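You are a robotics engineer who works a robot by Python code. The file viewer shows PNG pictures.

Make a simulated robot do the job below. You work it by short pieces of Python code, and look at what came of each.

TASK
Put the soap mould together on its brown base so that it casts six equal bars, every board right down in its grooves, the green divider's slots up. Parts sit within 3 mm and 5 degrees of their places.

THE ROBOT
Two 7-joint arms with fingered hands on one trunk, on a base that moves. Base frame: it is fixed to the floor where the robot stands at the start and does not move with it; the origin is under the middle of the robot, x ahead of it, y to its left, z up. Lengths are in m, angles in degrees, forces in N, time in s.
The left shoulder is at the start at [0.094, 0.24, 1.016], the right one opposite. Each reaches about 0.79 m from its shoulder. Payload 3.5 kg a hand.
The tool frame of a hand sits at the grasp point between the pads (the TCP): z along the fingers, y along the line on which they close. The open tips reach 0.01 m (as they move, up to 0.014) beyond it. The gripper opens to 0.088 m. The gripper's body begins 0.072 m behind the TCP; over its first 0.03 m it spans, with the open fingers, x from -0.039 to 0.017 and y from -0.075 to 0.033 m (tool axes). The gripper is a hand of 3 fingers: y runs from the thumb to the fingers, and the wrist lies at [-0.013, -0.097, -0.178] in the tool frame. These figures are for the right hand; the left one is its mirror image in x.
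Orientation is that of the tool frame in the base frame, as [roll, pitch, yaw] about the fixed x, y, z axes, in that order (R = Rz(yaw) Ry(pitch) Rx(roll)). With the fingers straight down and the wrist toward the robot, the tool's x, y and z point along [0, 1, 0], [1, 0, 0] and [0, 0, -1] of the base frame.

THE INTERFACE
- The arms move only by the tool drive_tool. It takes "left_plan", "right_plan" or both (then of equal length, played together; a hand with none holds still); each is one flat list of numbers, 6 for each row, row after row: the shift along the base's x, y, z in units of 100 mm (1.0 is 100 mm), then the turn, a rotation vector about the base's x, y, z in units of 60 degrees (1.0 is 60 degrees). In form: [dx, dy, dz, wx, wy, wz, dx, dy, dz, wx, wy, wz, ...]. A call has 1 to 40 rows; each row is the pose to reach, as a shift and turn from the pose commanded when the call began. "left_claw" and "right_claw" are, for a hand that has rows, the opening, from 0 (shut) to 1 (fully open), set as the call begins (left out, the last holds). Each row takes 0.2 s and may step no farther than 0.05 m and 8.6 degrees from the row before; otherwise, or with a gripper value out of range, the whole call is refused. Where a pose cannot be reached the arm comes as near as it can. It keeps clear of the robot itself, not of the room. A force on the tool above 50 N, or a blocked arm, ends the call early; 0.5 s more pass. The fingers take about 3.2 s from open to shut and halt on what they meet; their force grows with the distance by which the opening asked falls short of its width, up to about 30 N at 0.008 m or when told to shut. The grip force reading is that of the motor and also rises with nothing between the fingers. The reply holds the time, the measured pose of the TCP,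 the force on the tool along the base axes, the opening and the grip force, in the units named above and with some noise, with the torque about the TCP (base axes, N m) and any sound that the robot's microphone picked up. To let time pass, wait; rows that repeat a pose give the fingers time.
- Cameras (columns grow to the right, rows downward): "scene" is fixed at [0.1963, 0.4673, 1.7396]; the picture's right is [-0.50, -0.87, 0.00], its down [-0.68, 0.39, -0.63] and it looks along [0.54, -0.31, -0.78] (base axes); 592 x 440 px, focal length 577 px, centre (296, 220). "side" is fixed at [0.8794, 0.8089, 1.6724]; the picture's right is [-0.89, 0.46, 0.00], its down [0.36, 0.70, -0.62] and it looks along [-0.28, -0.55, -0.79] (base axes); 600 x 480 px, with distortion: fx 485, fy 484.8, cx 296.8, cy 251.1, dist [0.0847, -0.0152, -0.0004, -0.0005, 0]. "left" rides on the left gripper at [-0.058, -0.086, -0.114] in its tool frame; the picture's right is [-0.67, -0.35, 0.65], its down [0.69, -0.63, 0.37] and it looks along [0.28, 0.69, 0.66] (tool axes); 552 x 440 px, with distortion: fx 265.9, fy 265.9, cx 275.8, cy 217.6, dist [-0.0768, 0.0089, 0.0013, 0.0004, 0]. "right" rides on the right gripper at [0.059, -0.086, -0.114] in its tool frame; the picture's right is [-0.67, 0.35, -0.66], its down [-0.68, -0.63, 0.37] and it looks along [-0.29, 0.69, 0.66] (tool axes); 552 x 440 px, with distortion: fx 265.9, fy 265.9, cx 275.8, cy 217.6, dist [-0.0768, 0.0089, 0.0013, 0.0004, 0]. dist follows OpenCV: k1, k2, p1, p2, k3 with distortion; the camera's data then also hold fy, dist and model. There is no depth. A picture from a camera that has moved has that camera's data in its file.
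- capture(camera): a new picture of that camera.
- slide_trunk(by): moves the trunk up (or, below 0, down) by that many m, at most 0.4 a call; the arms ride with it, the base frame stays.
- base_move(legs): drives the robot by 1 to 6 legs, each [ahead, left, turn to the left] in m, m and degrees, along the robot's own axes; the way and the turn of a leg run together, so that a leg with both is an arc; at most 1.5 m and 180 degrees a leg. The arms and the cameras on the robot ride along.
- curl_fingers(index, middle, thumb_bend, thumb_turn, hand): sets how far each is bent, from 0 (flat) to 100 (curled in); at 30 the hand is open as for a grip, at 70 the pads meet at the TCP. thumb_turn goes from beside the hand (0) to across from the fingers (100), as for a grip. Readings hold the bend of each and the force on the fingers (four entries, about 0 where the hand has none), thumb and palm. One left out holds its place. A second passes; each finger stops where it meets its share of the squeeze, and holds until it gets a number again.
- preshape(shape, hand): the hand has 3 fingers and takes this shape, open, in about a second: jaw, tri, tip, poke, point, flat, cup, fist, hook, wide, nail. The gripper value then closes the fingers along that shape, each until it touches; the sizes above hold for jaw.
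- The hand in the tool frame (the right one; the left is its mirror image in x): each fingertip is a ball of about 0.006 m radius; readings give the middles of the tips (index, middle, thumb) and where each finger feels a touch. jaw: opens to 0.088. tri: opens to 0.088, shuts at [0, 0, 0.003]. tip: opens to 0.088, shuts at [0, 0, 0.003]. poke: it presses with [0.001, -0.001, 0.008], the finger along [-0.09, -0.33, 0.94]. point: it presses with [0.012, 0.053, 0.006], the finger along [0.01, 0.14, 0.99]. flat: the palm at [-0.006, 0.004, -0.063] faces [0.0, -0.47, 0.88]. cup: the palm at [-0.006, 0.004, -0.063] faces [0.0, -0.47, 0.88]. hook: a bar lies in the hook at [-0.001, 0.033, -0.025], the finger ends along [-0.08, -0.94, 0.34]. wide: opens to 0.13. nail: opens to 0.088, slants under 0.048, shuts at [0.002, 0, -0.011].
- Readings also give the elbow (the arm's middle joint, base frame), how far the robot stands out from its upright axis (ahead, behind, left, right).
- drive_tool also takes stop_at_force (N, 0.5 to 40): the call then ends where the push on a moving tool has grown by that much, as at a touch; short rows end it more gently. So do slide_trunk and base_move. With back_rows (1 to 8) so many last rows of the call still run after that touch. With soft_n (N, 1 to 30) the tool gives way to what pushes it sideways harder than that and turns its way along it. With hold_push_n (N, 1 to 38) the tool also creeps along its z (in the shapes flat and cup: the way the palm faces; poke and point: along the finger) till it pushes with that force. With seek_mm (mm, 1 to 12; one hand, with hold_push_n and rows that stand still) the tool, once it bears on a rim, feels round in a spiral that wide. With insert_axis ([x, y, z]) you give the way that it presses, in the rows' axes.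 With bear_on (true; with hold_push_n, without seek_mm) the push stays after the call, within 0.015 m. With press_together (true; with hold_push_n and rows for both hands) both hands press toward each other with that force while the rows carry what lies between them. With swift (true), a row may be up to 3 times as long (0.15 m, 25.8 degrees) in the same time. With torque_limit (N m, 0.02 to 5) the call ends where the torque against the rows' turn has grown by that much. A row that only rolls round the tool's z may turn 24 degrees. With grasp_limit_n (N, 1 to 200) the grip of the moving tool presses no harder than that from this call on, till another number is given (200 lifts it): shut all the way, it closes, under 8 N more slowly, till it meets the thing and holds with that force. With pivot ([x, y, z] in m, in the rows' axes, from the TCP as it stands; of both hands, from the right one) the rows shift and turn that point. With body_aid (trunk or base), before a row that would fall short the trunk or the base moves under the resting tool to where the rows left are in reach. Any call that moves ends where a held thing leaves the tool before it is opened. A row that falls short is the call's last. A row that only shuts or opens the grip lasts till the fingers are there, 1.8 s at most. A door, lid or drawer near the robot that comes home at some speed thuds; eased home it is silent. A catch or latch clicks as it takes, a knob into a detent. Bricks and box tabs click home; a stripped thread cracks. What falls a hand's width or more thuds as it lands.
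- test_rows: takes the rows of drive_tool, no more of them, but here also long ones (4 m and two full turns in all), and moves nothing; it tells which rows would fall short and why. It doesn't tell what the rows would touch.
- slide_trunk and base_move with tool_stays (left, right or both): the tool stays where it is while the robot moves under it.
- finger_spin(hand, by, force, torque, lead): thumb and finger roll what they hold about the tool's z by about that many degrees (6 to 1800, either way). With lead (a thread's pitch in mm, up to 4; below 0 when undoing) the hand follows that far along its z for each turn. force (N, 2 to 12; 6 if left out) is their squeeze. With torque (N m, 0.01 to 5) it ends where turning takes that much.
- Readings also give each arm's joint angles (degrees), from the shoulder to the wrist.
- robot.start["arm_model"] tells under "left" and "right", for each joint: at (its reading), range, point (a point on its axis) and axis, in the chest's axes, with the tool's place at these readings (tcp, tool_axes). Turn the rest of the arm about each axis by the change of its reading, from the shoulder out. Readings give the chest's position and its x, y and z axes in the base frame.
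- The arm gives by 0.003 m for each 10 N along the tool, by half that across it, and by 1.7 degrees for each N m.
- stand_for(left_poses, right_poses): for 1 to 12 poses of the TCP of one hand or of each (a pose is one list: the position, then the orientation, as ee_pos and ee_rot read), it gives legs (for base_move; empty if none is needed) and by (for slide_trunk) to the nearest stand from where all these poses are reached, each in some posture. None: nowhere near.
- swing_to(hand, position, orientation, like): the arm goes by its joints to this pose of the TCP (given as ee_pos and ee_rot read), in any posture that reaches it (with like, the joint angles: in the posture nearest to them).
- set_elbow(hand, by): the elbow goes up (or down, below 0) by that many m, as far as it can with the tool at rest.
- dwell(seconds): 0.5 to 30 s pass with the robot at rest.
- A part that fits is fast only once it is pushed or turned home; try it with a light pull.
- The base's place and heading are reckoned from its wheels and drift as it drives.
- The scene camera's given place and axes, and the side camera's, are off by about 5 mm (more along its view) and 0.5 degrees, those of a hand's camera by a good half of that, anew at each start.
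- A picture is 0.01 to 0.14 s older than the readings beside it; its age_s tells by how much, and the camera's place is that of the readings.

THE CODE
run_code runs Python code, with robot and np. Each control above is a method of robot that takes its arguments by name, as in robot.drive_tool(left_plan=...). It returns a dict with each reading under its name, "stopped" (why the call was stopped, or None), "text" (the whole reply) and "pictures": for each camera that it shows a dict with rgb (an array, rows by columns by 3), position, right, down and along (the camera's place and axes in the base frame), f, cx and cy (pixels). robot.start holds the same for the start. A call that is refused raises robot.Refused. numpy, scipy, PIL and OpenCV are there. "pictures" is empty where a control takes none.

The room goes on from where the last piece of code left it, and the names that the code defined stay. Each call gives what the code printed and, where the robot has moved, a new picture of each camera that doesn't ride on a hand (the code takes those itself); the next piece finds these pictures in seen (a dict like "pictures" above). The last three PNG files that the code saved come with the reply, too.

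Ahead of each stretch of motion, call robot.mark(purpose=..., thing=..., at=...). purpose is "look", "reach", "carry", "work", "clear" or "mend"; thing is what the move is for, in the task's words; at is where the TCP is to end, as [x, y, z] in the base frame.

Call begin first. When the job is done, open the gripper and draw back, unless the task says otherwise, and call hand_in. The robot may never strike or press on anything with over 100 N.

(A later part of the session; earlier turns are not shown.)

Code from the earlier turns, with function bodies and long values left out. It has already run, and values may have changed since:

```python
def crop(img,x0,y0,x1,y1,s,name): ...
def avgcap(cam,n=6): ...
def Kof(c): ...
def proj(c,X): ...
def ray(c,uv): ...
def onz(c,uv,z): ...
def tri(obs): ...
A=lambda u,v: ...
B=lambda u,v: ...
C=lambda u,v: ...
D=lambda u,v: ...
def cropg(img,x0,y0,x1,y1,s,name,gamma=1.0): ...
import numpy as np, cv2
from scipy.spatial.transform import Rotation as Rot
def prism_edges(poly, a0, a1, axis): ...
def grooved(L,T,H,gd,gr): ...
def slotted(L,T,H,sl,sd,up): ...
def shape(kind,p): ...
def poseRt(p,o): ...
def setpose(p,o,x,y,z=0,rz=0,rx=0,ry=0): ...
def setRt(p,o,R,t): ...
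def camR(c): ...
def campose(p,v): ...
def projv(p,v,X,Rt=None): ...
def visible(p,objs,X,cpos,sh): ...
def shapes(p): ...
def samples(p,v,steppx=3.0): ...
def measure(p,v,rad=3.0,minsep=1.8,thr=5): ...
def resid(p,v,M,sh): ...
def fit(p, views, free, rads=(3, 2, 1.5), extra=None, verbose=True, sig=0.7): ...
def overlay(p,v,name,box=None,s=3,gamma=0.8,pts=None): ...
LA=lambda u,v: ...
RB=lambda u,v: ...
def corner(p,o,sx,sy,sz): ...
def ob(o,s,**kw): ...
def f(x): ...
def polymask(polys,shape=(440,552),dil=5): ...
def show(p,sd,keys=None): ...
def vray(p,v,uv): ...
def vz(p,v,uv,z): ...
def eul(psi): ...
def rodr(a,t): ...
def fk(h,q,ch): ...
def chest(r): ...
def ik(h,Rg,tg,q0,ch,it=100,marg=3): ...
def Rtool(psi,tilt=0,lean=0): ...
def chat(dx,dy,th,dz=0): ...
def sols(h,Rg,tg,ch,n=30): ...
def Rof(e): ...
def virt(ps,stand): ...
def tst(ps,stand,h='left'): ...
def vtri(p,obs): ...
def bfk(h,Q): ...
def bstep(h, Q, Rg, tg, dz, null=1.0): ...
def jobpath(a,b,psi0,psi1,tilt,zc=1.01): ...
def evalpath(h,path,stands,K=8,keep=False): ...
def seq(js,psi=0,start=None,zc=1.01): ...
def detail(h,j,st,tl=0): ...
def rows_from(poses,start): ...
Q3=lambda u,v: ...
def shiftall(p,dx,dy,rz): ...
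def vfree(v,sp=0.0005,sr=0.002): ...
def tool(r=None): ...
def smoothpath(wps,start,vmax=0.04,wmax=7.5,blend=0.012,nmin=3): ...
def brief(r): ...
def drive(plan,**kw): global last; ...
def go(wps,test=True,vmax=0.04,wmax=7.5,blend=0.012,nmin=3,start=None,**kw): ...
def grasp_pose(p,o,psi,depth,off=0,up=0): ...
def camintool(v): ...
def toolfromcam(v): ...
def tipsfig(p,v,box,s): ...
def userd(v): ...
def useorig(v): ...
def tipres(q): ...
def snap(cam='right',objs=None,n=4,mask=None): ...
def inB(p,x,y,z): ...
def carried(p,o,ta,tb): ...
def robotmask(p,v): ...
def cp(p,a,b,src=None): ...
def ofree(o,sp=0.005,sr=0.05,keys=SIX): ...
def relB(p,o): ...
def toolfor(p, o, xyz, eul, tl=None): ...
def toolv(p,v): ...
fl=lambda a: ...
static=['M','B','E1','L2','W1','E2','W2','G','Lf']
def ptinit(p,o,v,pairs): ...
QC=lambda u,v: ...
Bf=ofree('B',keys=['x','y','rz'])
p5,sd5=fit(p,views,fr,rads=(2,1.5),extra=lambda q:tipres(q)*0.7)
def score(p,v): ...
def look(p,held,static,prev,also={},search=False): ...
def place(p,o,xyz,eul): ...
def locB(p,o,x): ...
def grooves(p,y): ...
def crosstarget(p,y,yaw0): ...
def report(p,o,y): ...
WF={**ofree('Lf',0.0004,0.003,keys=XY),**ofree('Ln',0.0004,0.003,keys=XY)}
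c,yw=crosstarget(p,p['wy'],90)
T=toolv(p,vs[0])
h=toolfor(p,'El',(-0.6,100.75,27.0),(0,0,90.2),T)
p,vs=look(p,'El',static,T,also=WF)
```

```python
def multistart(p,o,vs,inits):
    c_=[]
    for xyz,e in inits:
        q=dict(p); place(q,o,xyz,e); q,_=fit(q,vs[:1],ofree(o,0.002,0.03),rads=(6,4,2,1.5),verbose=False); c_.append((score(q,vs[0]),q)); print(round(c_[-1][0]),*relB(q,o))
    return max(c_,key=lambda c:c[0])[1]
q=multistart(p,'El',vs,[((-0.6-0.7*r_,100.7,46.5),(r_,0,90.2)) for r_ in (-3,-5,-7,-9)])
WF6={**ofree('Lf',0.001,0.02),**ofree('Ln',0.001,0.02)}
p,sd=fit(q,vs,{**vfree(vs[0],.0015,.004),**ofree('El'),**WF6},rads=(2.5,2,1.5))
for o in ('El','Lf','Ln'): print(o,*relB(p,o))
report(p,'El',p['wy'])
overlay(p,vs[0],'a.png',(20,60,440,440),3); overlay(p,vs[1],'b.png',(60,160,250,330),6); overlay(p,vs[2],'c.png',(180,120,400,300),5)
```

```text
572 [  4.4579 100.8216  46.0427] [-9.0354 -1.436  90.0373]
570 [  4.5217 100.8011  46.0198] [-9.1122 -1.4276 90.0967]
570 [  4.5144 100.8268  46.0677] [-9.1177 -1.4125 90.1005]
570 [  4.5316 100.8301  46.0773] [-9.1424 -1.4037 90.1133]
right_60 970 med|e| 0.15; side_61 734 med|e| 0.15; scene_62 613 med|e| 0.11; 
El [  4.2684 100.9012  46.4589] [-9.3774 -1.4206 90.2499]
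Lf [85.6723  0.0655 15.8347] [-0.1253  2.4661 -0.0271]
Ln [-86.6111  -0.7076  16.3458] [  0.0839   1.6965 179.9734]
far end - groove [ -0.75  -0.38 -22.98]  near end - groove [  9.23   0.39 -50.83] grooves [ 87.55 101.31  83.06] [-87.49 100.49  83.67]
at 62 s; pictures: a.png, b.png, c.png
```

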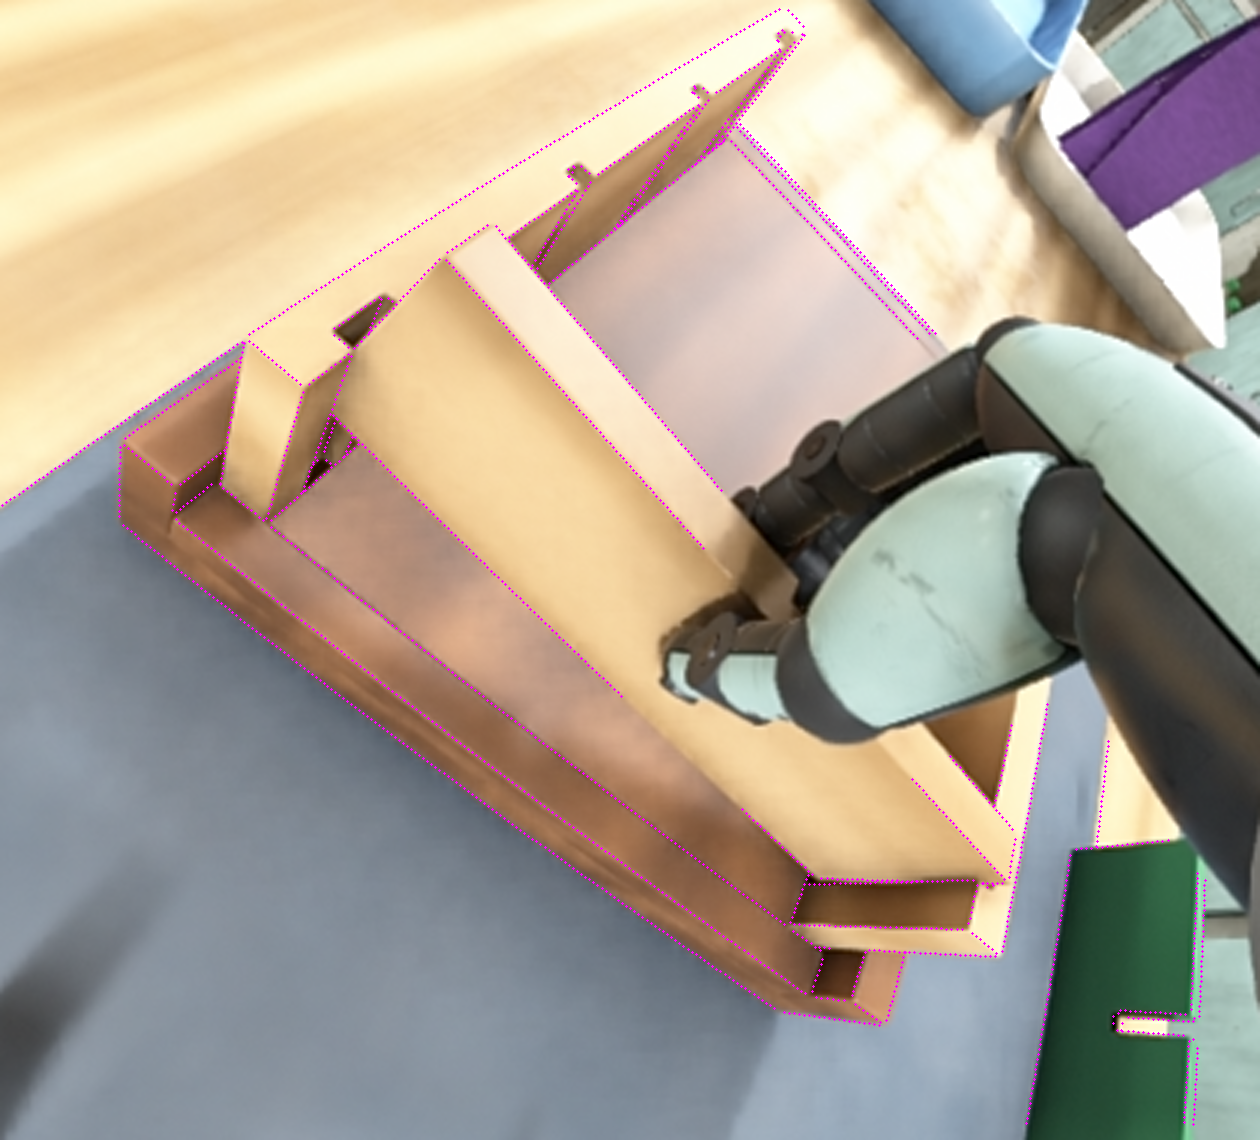

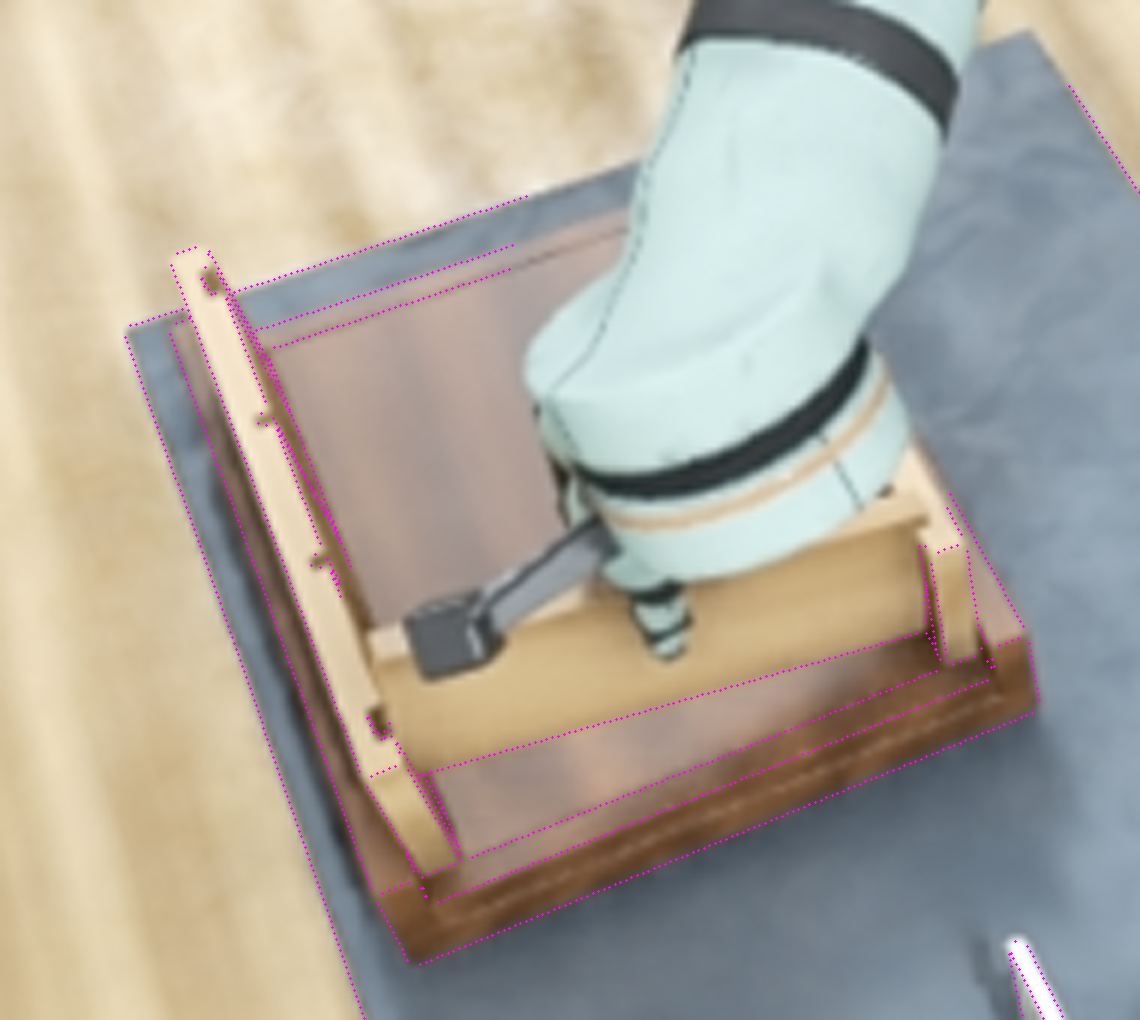

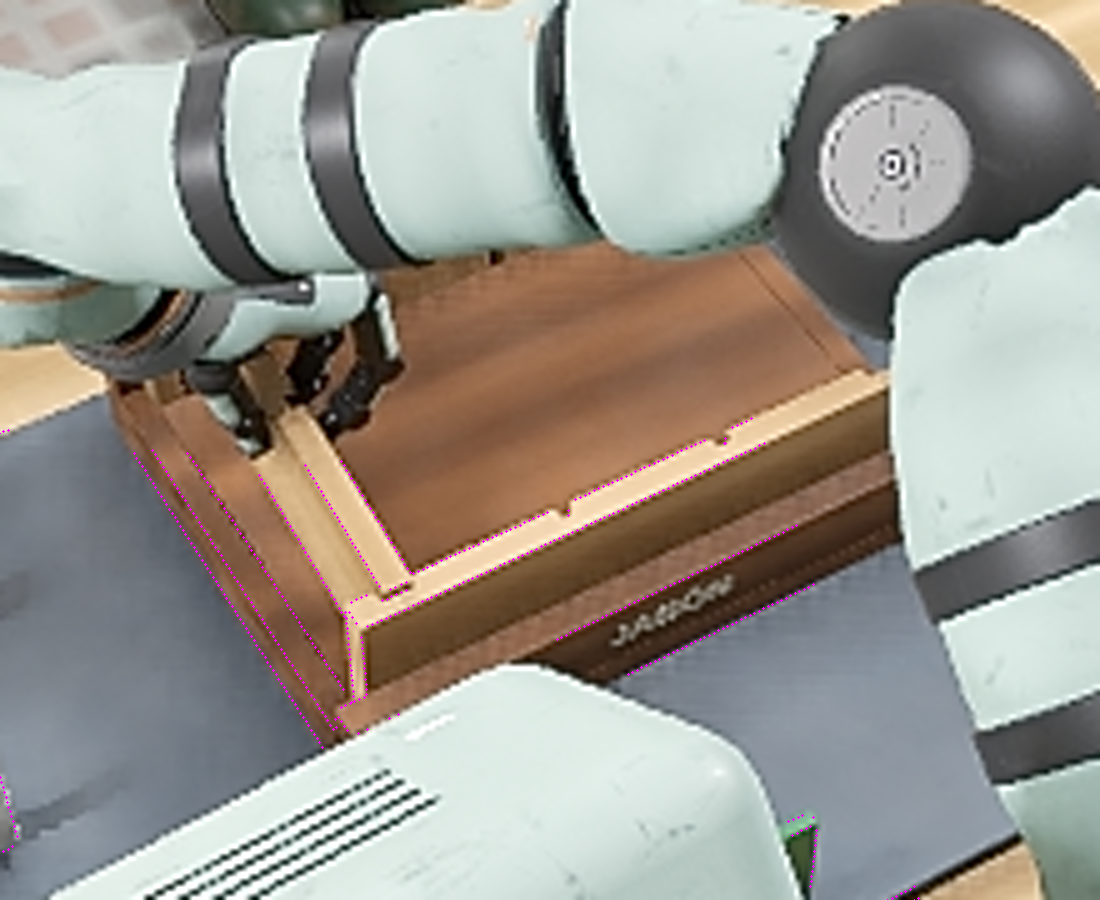

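```python
T=toolv(p,vs[0])
robot.mark(purpose='mend',thing='first end board',at=fl([T[1][0],T[1][1],0.930]))
h=toolfor(p,'El',(-0.8,100.8,33.0),(0,0,90.2),T); print('aim',h[1],Rot.from_matrix(h[0]).as_euler('xyz',degrees=True))
h1=toolfor(p,'El',(0.3,100.8,44.0),(-2.5,-0.5,90.2),T); print(h1[1]-T[1])
go([h1,h],start=T,vmax=0.004,wmax=3,blend=0.001,stop_at_force=12)
q=dict(p); place(q,'Lf',(85.9,0,15.6),(0,0.5,0.0)); place(q,'Ln',(-86.3,-0.6,15.6),(0,0.3,180.0))
p,vs=look(q,'El',static,T,also=WF6); report(p,'El',p['wy'])
overlay(p,vs[0],'a.png',(20,60,440,440),3)
```

```text
aim [0.85   0.2262 0.9359] [179.7558   5.6223   0.8149]
[ 0.0009  0.0006 -0.0022]
t 64.3 stopped: None | pos [0.8508, 0.2263, 0.9357] rot [179.8, 5.3, 0.8] F [3.6, -1.4, 0.5] T [0.0, 0.0, -0.02] w 0.0015 gf 13.7
    right_bend: [66.0, 68.0, 69.0, 100.0]
    right_finger forces: [12.3, 3.1, 0.0, 0.0, 15.0, 0.0]
    right_fingertips: [[0.006, 0.0064, 0.0049], [-0.0092, 0.0082, 0.0028], [-0.0002, -0.0121, 0.0037]]
    right_touch: [[0.0062, 0.0036, 0.0047], [-0.0084, 0.0042, 0.0035], [0.0004, -0.0079, 0.0031]]
    right_joint angles: [139.2, 36.6, -122.7, 72.6, -109.3, 123.5, -89.6]
    right joints allow a turn about the tool's z of: [50.0, -120.0]
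    robot x, y, heading: [0.2538, 0.3905, -0.2]
    chest position: [0.3193, 0.3912, 1.0239]
scores [710, 709, 709]
hand only [ -0.6422 101.027   32.9004] [ 2.3513 -0.4559 89.8527]
right_63 1099 med|e| 0.18; side_64 678 med|e| 0.13; scene_65 604 med|e| 0.12; 
view offs [-0.21, -0.36, -0.37, 0.11, -0.17, 0.64]
fixed only [ -3.587  101.2532  34.2982] [ 2.1757 -0.4343 90.2067]
El [ -1.6842 101.1398  33.3923] [ 1.929  -0.6433 90.0771] sd [0.25, 0.17, 0.32, 3.97, 2.71, 3.23]
Lf [85.751  -0.8893 15.0616] [-0.5487 -0.0135 -0.0114] sd [0.22, 0.48, 0.35, 2.41, 2.91, 1.1]
Ln [-86.0776  -0.4049  16.1191] [   0.0344    1.4356 -179.9844] sd [0.56, 0.24, 0.28, 3.25, 7.29, 3.89]
tool by vision [0.8514 0.2264 0.9359] [179.7906   5.2662   0.7833]
far end - groove [ -2.77   0.44 -50.98]  near end - groove [  1.44   0.27 -47.32] grooves [ 84.69 100.85  81.56] [-86.73 100.73  83.53]
at 64 s; pictures: scene, side, a.png
```

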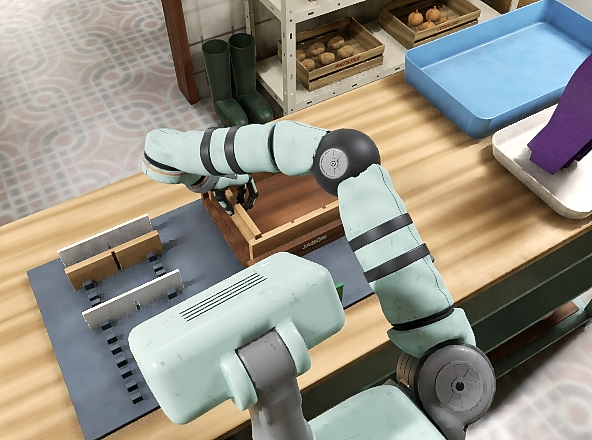

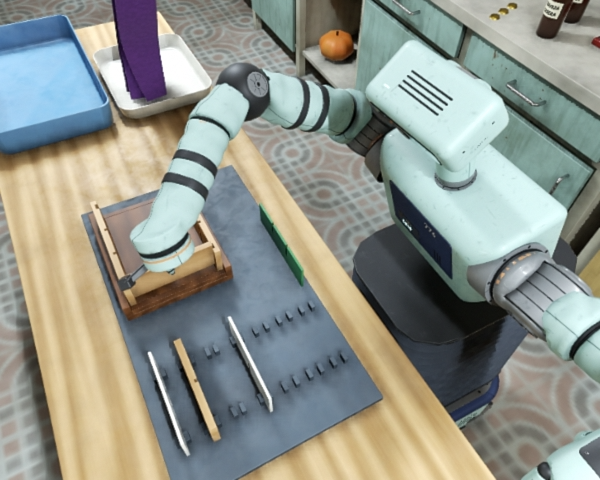

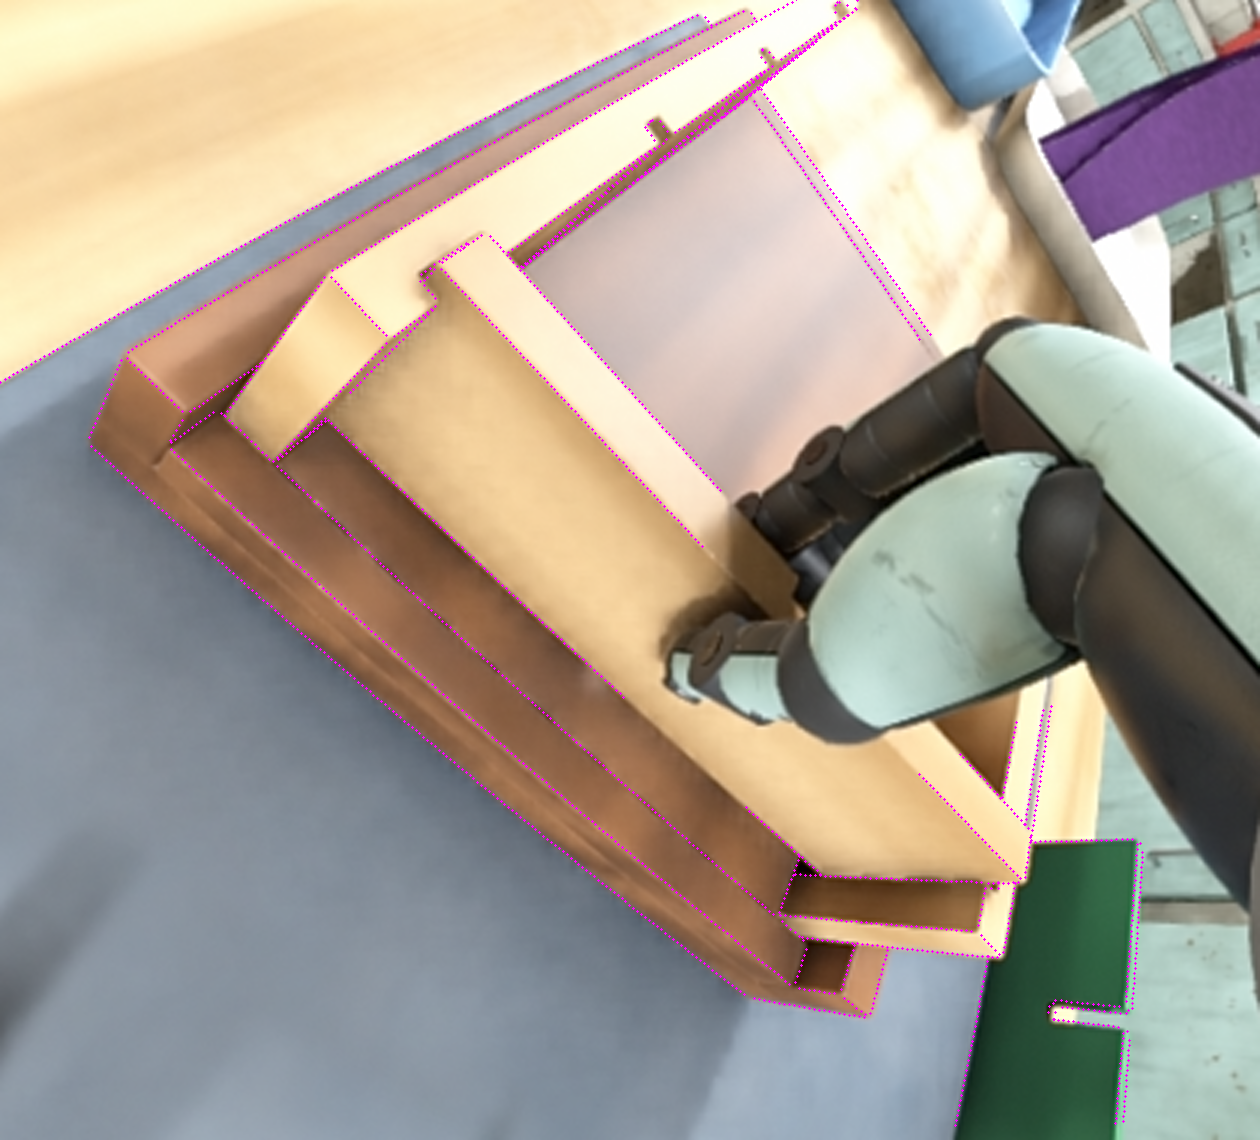

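```python
T=toolv(p,vs[0])
robot.mark(purpose='work',thing='first end board',at=fl([T[1][0],T[1][1],0.9295]))
h=toolfor(p,'El',(0.0,100.7,26.8),(0,0,90.1),T); print(h[1]-T[1])
go([h],start=T,vmax=0.003,wmax=1.5,stop_at_force=12)
q=dict(p); place(q,'Lf',(85.9,0,15.6),(0,0,0.0)); place(q,'Ln',(-86.3,-0.6,15.6),(0,0,180.0))
p,vs=look(q,'El',static,T,also=WF6); report(p,'El',p['wy'])
overlay(p,vs[0],'a.png',(20,60,440,440),3)
```

```text
[ 0.0003  0.     -0.0064]
t 65.5 stopped: None | pos [0.8522, 0.2261, 0.93] rot [179.2, 3.6, 0.6] F [-0.4, -1.8, 0.3] T [-0.02, -0.01, -0.03] w 0.0015 gf 14.0
    right_bend: [66.0, 68.0, 69.0, 100.0]
    right_finger forces: [12.3, 3.3, 0.0, 0.1, 15.2, 0.0]
    right_fingertips: [[0.006, 0.0064, 0.0049], [-0.0092, 0.0082, 0.0028], [-0.0002, -0.0121, 0.0037]]
    right_touch: [[0.0053, 0.0038, 0.0052], [-0.0095, 0.0037, 0.0023], [-0.0005, -0.0079, 0.0023]]
    right_joint angles: [138.7, 36.8, -122.2, 74.2, -110.2, 122.2, -86.2]
    right joints allow a turn about the tool's z of: [50.0, -120.0]
    robot x, y, heading: [0.2537, 0.3905, -0.2]
    chest position: [0.3185, 0.3911, 1.024]
scores [688, 694, 697]
hand only [ 0.2928 99.5426 26.1285] [ 1.1034  0.1883 89.6285]
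right_66 1077 med|e| 0.18; side_67 664 med|e| 0.14; scene_68 583 med|e| 0.12; 
view offs [0.26, 1.37, 0.11, 2.19, 0.31, -0.47]
fixed only [ -0.7999 100.014   26.4632] [ 1.1607  0.3712 90.1506]
El [-0.8037 99.7812 26.2297] [ 0.9586  0.1279 89.7388] sd [0.43, 0.56, 0.52, 10.38, 5.24, 9.23]
Lf [85.8823 -1.053  15.1547] [-0.5908 -0.0616 -0.0441] sd [0.2, 0.45, 0.32, 2.34, 2.51, 1.04]
Ln [-85.88    -0.2157  15.9529] [   0.0388    0.059  -179.7165] sd [0.54, 0.25, 0.27, 3.09, 7.16, 3.89]
tool by vision [0.8512 0.2265 0.9298] [179.1176   3.5869   0.6942]
far end - groove [ -1.99  -1.33 -56.74]  near end - groove [  0.94  -0.76 -55.72] grooves [ 84.83 100.73  81.57] [-85.39 100.93  83.35]
at 65 s; pictures: scene, side, a.png
```

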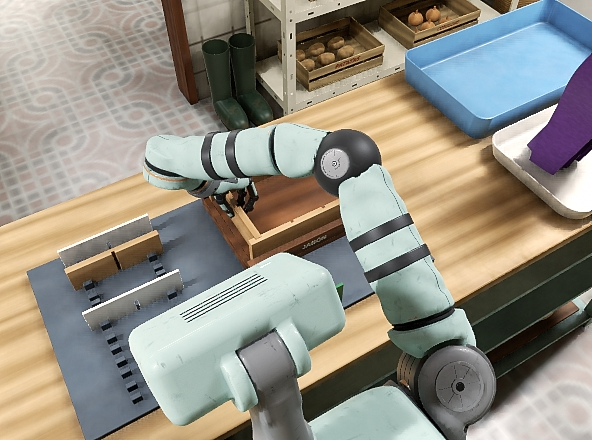

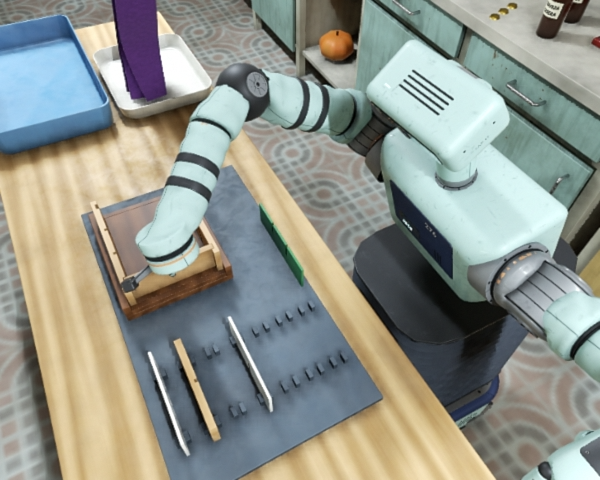

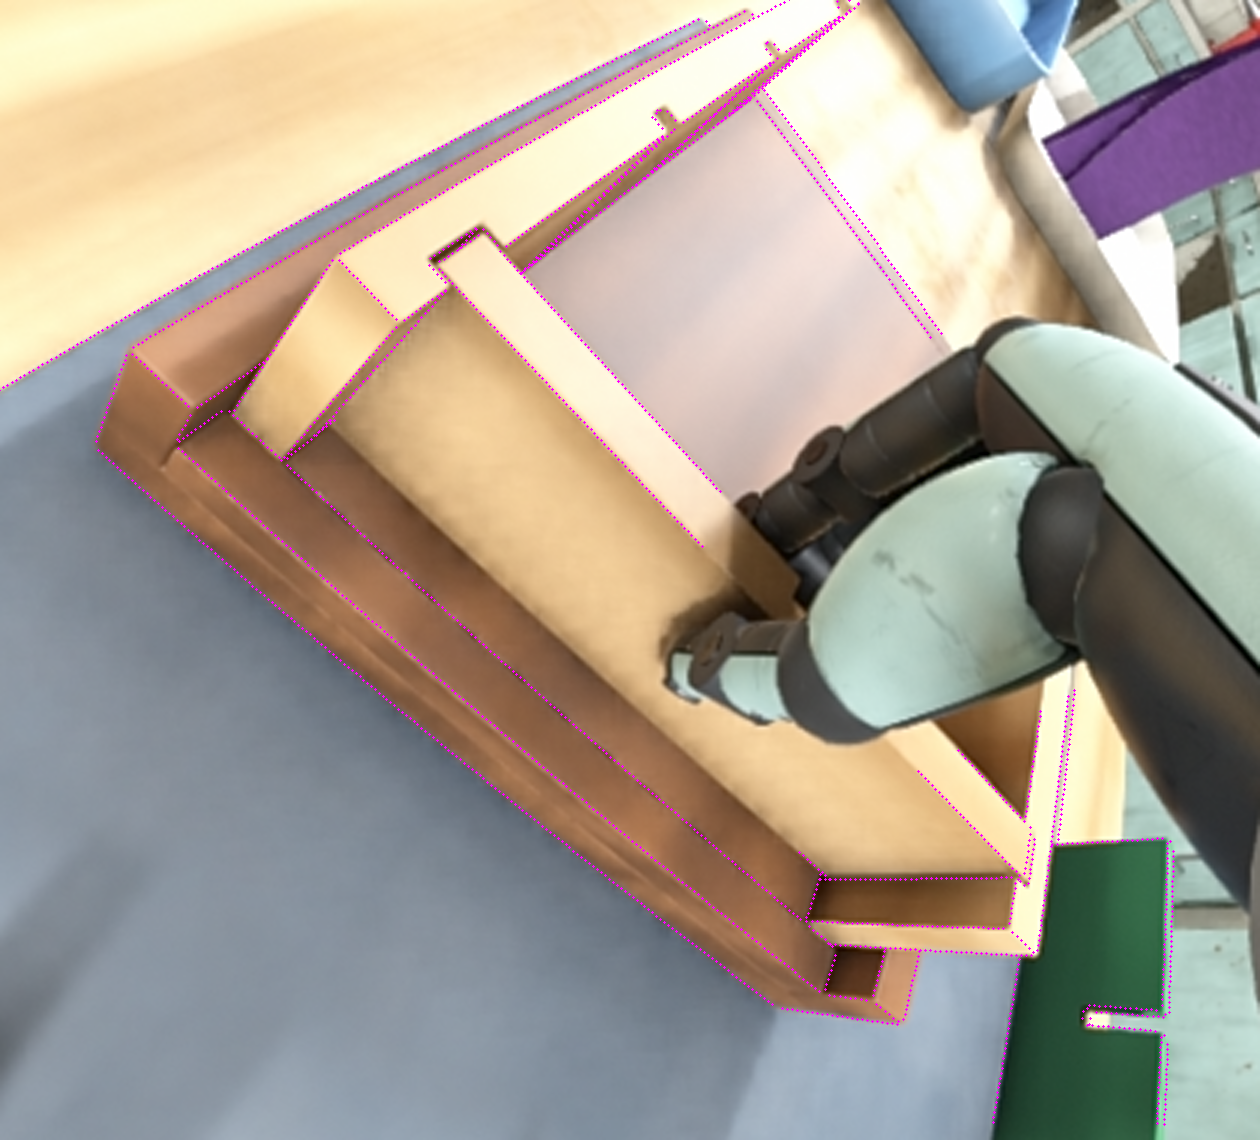

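```python
T=toolv(p,vs[0])
place(p,'Lf',(85.85,-0.1,15.6),(0,0,0.0)); place(p,'Ln',(-86.1,-0.4,15.6),(0,0,180.1)); place(p,'El',(-0.8,100.9,27.5),(0,0,90)); static.append('El')
robot.mark(purpose='clear',thing='first end board',at=fl(T[1]+[0,0,0.05]))
drive([0]*6,right_claw=0.4)
g=grasp_pose(p,'E2',0,0.016,-0.011); g=(g[0],g[1]-g[0][:,1]*0.0000)
robot.mark(purpose='reach',thing='second end board',at=fl(g[1]))
go([(T[0],T[1]+[0,0,0.06],1.3),(g[0],g[1]+[0,0,0.08]),(g[0],g[1],2.2)],start=T)
p,vs=look(p,None,static,None,also={**ofree('Lf'),**ofree('Ln'),**ofree('El'),**Bf})
T=toolv(p,vs[0]); print('err in tool',T[0].T@(g[1]-T[1])*1e3,Rot.from_matrix(g[0]@T[0].T).as_rotvec(degrees=True))
overlay(p,vs[0],'a.png',(20,60,440,440),3); overlay(p,vs[1],'b.png',(60,160,250,330),6)
```

```text
t 66.8 stopped: None | pos [0.8523, 0.2267, 0.9295] rot [179.3, 3.6, 0.6] F [0.1, 0.4, -0.4] T [-0.03, 0.02, 0.0] w 0.0346 gf 0.0
    right_mean force: [-0.23, -0.16, 0.52]
    right_bend: [54.0, 54.0, 56.0, 100.0]
    right_finger forces: [0.1, 0.0, 0.0, 0.0, 0.0, 0.0]
    right_fingertips: [[0.0052, 0.0233, 0.004], [-0.009, 0.0241, 0.0028], [-0.0007, -0.0247, 0.0019]]
    right_joint angles: [138.7, 36.9, -122.1, 74.4, -110.2, 122.1, -86.1]
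    right joints allow a turn about the tool's z of: [50.0, -120.0]
    robot x, y, heading: [0.2538, 0.3905, -0.2]
    chest position: [0.3189, 0.3912, 1.0239]
t 71.2 stopped: None | pos [0.8877, 0.4425, 0.9014] rot [179.9, 0.2, 90.1] F [1.0, 0.3, -0.8] T [-0.01, 0.0, -0.01] w 0.0346 gf 0.2
    right_bend: [54.0, 54.0, 54.0, 100.0]
    right_finger forces: [0.0, 0.0, 0.1, 0.1, 0.0, 0.0]
    right_fingertips: [[0.0058, 0.0225, 0.004], [-0.009, 0.0241, 0.0028], [-0.0011, -0.0252, 0.0027]]
    right_joint angles: [130.9, 28.6, -102.6, 77.6, -118.9, 73.8, -118.2]
    right joints allow a turn about the tool's z of: [40.0, -40.0]
    robot x, y, heading: [0.2537, 0.3905, -0.2]
    chest position: [0.3192, 0.3909, 1.0237]
scores [451, 451, 451]
right_69 709 med|e| 0.28; side_70 608 med|e| 0.11; scene_71 344 med|e| 0.14; 
view offs [-1.28, -1.59, -0.41, 0.53, -0.46, 2.24]
B 0.8489 0.12777 0.00439 sd [0.2, 0.23, 2.21]
El [ -0.9245 101.0071  27.9738] [-0.0615  0.6254 90.4131] sd [5.0, 0.54, 0.56, 10.47, 7.54, 8.83]
Lf [85.8229  0.5953 15.824 ] [-0.027  -0.4119 -0.1004] sd [1.29, 1.75, 1.45, 8.76, 17.85, 3.18]
Ln [-85.797   -0.2607  15.6417] [  -0.2766    0.1405 -179.6006] sd [2.67, 1.45, 2.61, 23.5, 36.94, 10.64]
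tool by vision [0.888  0.4447 0.9013] [179.8609   0.0837  90.0447]
err in tool [-1.5315 -0.5593 -0.6916] [0.0834 0.1393 0.1682]
at 71 s; pictures: scene, side, a.png, b.png
```

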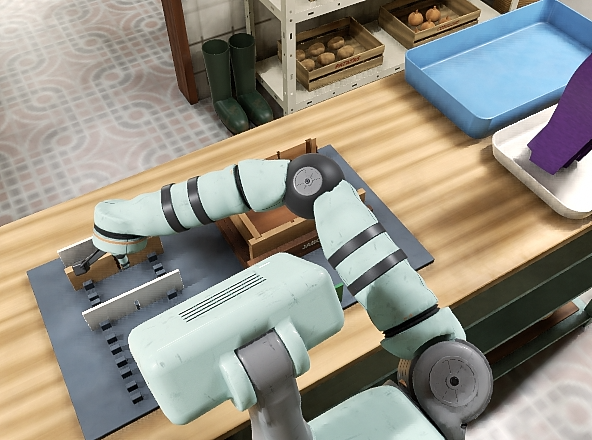

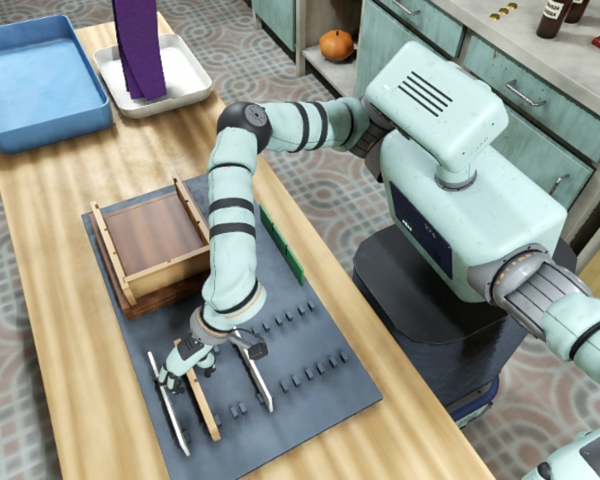

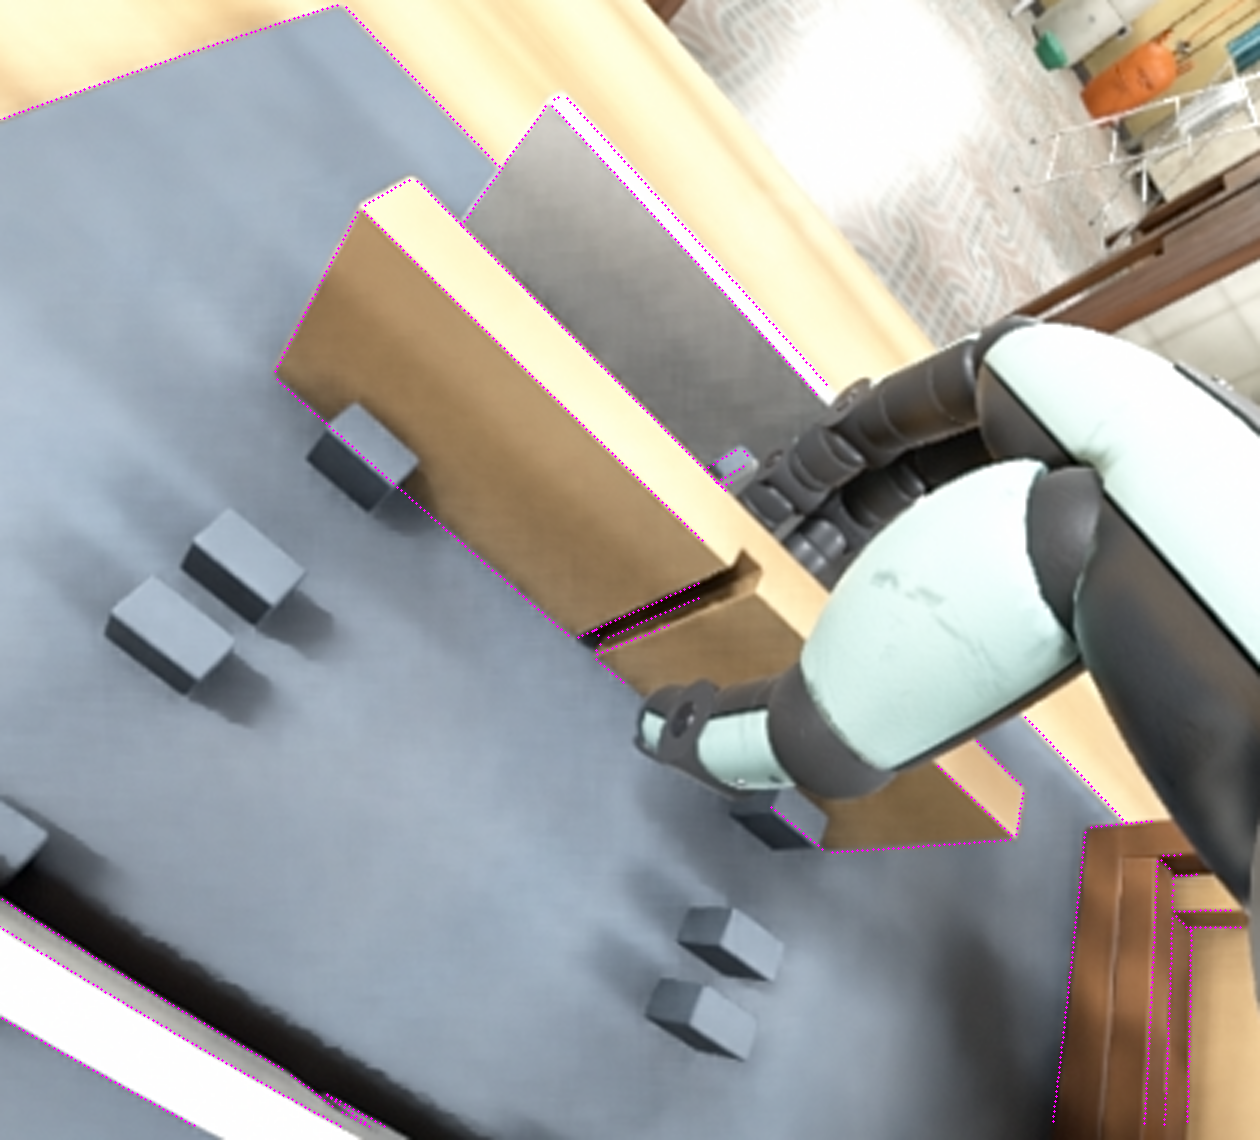

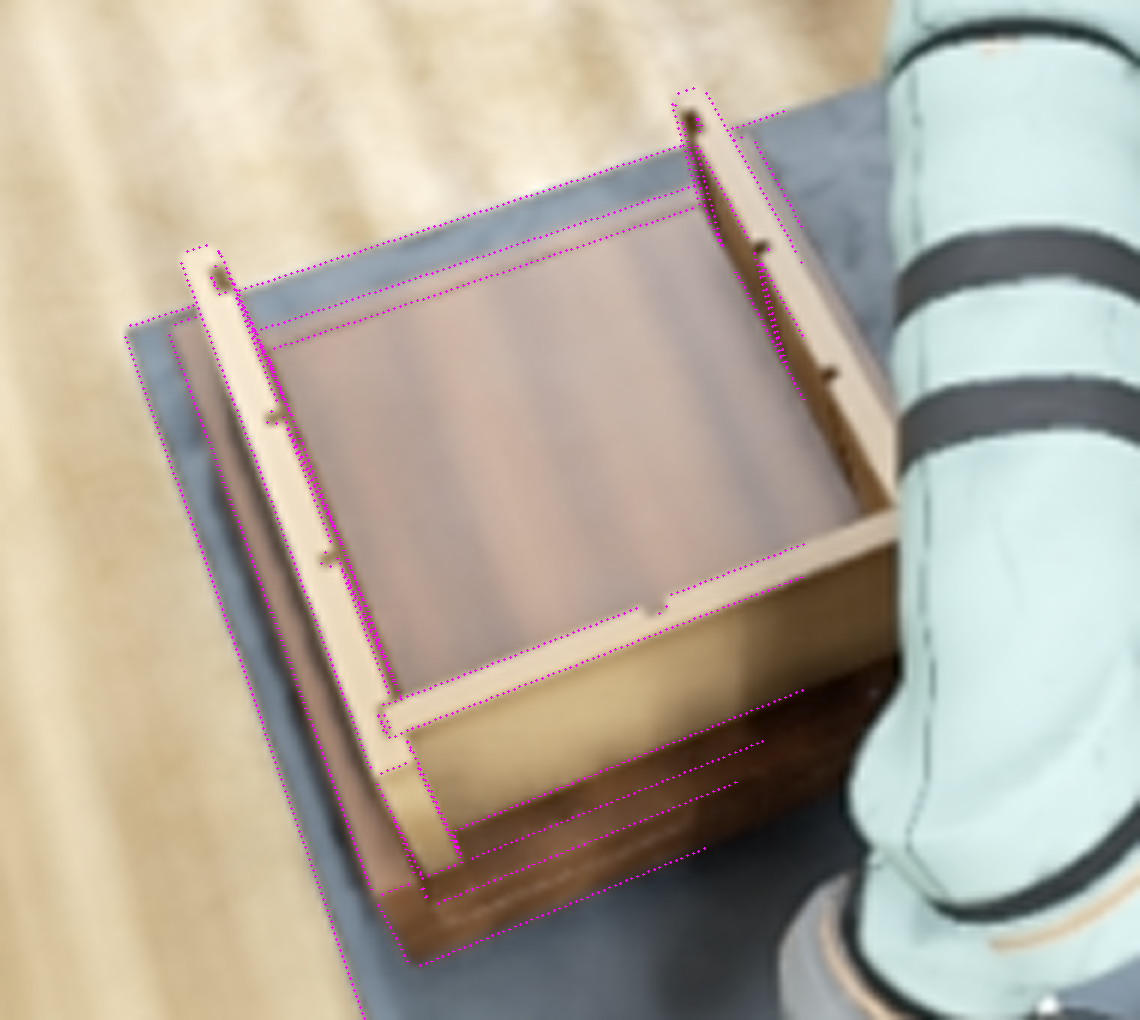

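```python
v9=vs
cp(p,'B','B',p5); place(p,'Lf',(85.6,0.1,15.6),(0,0,0.0)); place(p,'Ln',(-85.9,-0.2,15.6),(0,0,180.3)); place(p,'El',(-0.8,101.1,27.6),(0,0,90.1))
drive([0]*6,right_claw=0.0,grasp_limit_n=7)
q=dict(p); cp(q,'E2','Er'); static.remove('E2')
p,vs=look(q,'Er',static,tool())
def inhand(p,o,T):
    R,t=poseRt(p,o); M=T[0].T@R; s=1 if M[1,0]>0 else -1
    return (T[0].T@(t-T[1])*1e3).round(1),Rot.from_matrix(M@np.array([[0,s,0],[s,0,0],[0,0,-1]])).as_rotvec(degrees=True).round(2)
T=toolv(p,vs[0]); print('in hand',inhand(p,'Er',T))
overlay(p,vs[0],'a.png',(20,60,440,440),3)
```

```text
t 73.1 stopped: None | pos [0.8876, 0.4425, 0.9017] rot [179.9, 0.2, 90.1] F [-0.1, 0.3, 0.3] T [-0.01, -0.01, 0.0] w 0.005 gf 7.6
    right_mean force: [0.26, 0.02, 0.17]
    right_bend: [67.0, 68.0, 66.0, 100.0]
    right_finger forces: [6.3, 1.9, 0.0, 0.0, 7.6, 0.0]
    right_fingertips: [[0.0056, 0.0071, 0.0032], [-0.0099, 0.0079, 0.0033], [-0.0001, -0.0136, 0.0023]]
    right_touch: [[0.006, 0.0031, 0.0045], [-0.0097, 0.0046, 0.0048], [-0.0001, -0.0084, 0.003]]
    right_joint angles: [130.9, 28.6, -102.6, 77.6, -118.8, 73.8, -118.2]
    right joints allow a turn about the tool's z of: [40.0, -40.0]
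    robot x, y, heading: [0.2537, 0.3905, -0.2]
    chest position: [0.319, 0.3909, 1.0237]
scores [260, 470, 470]
hand only [ 40.8136 325.9128   1.104 ] [ 0.0437 -4.2311  0.1894]
right_72 655 med|e| 0.22; side_73 610 med|e| 0.16; scene_74 337 med|e| 0.14; 
view offs [0.34, -1.24, -0.01, 0.34, -3.35, 3.96]
fixed only [ 40.0428 325.9985   1.1878] [-0.464  -4.1067  0.0395]
Er [ 40.6879 325.9879   1.2884] [ 0.1432 -4.3179  0.2467] sd [0.1, 0.13, 0.16, 2.13, 1.91, 1.47]
tool by vision [0.8883 0.4436 0.902 ] [179.9539  -0.0851  90.0326]
in hand (array([10. , -0.1, 38.3]), array([-4.27,  0.07, -0.43]))
at 73 s; pictures: scene, side, a.png
```

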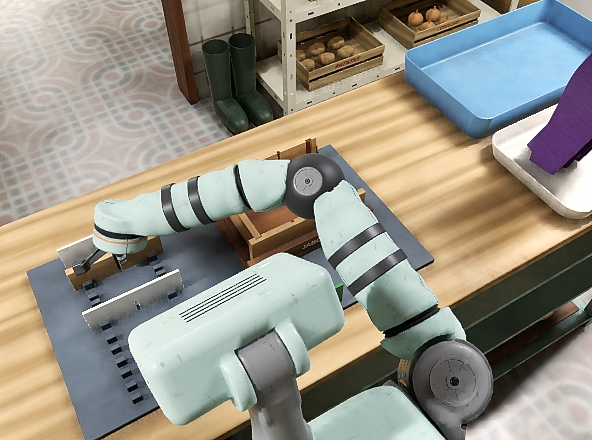

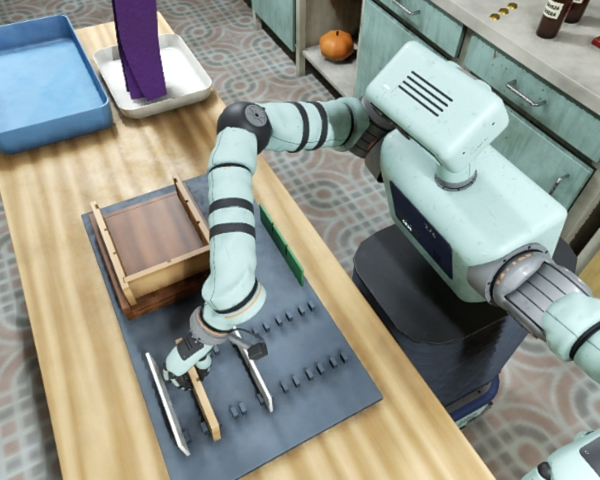

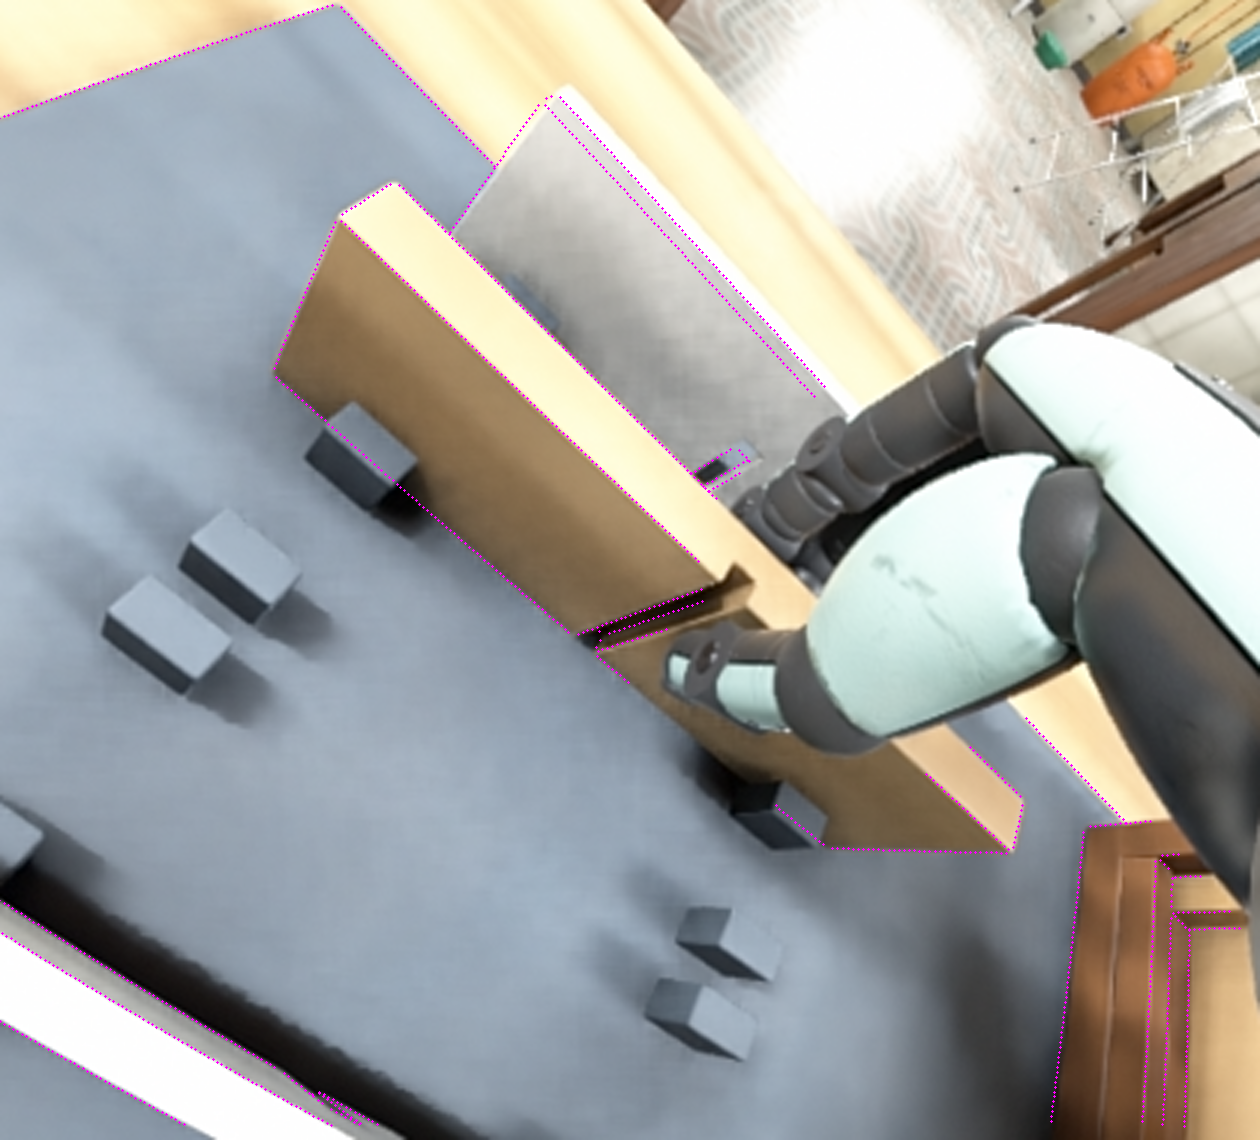

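```python
q=dict(p); q['W2.ry']=0.13
q,sd=fit(q,vs,{**vfree(vs[0],.0015,.004),**ofree('W2'),**ofree('Er')},rads=(4,3,2,1.5)); show(q,sd); print(relB(q,'W2'),relB(p,'W2'))
p=q
overlay(p,vs[0],'a.png',(20,60,440,440),3); cropg(vs[1]['pic']['rgbf'],120,300,260,470,7,'b.png',0.7)
```

```text
right_72 688 med|e| 0.16; side_73 635 med|e| 0.15; scene_74 345 med|e| 0.14; 
v_right_72.x=-0.35(0.31)  v_right_72.y=-1.27(0.16)  v_right_72.z=0.16(0.05)  v_right_72.rx=0.16(0.66)  v_right_72.ry=-2.17(1.00)  v_right_72.rz=4.19(0.51)  W2.x=939.91(0.64)  W2.y=455.34(0.24)  W2.z=-3.90(0.25)  W2.rx=6.95(4.53)  W2.ry=85.10(12.35)  W2.rz=11.42(3.91)  Er.x=888.20(0.10)  Er.y=453.95(0.16)  Er.z=0.82(0.17)  Er.rx=1.82(2.17)  Er.ry=-76.10(1.91)  Er.rz=7.26(1.47)
(array([ 92.3888, 327.4487,  -3.901 ]), array([0.398 , 4.8759, 0.447 ])) (array([ 87.7089, 326.4502,   0.    ]), array([0.    , 0.    , 0.0617]))
at 73 s; pictures: a.png, b.png
```

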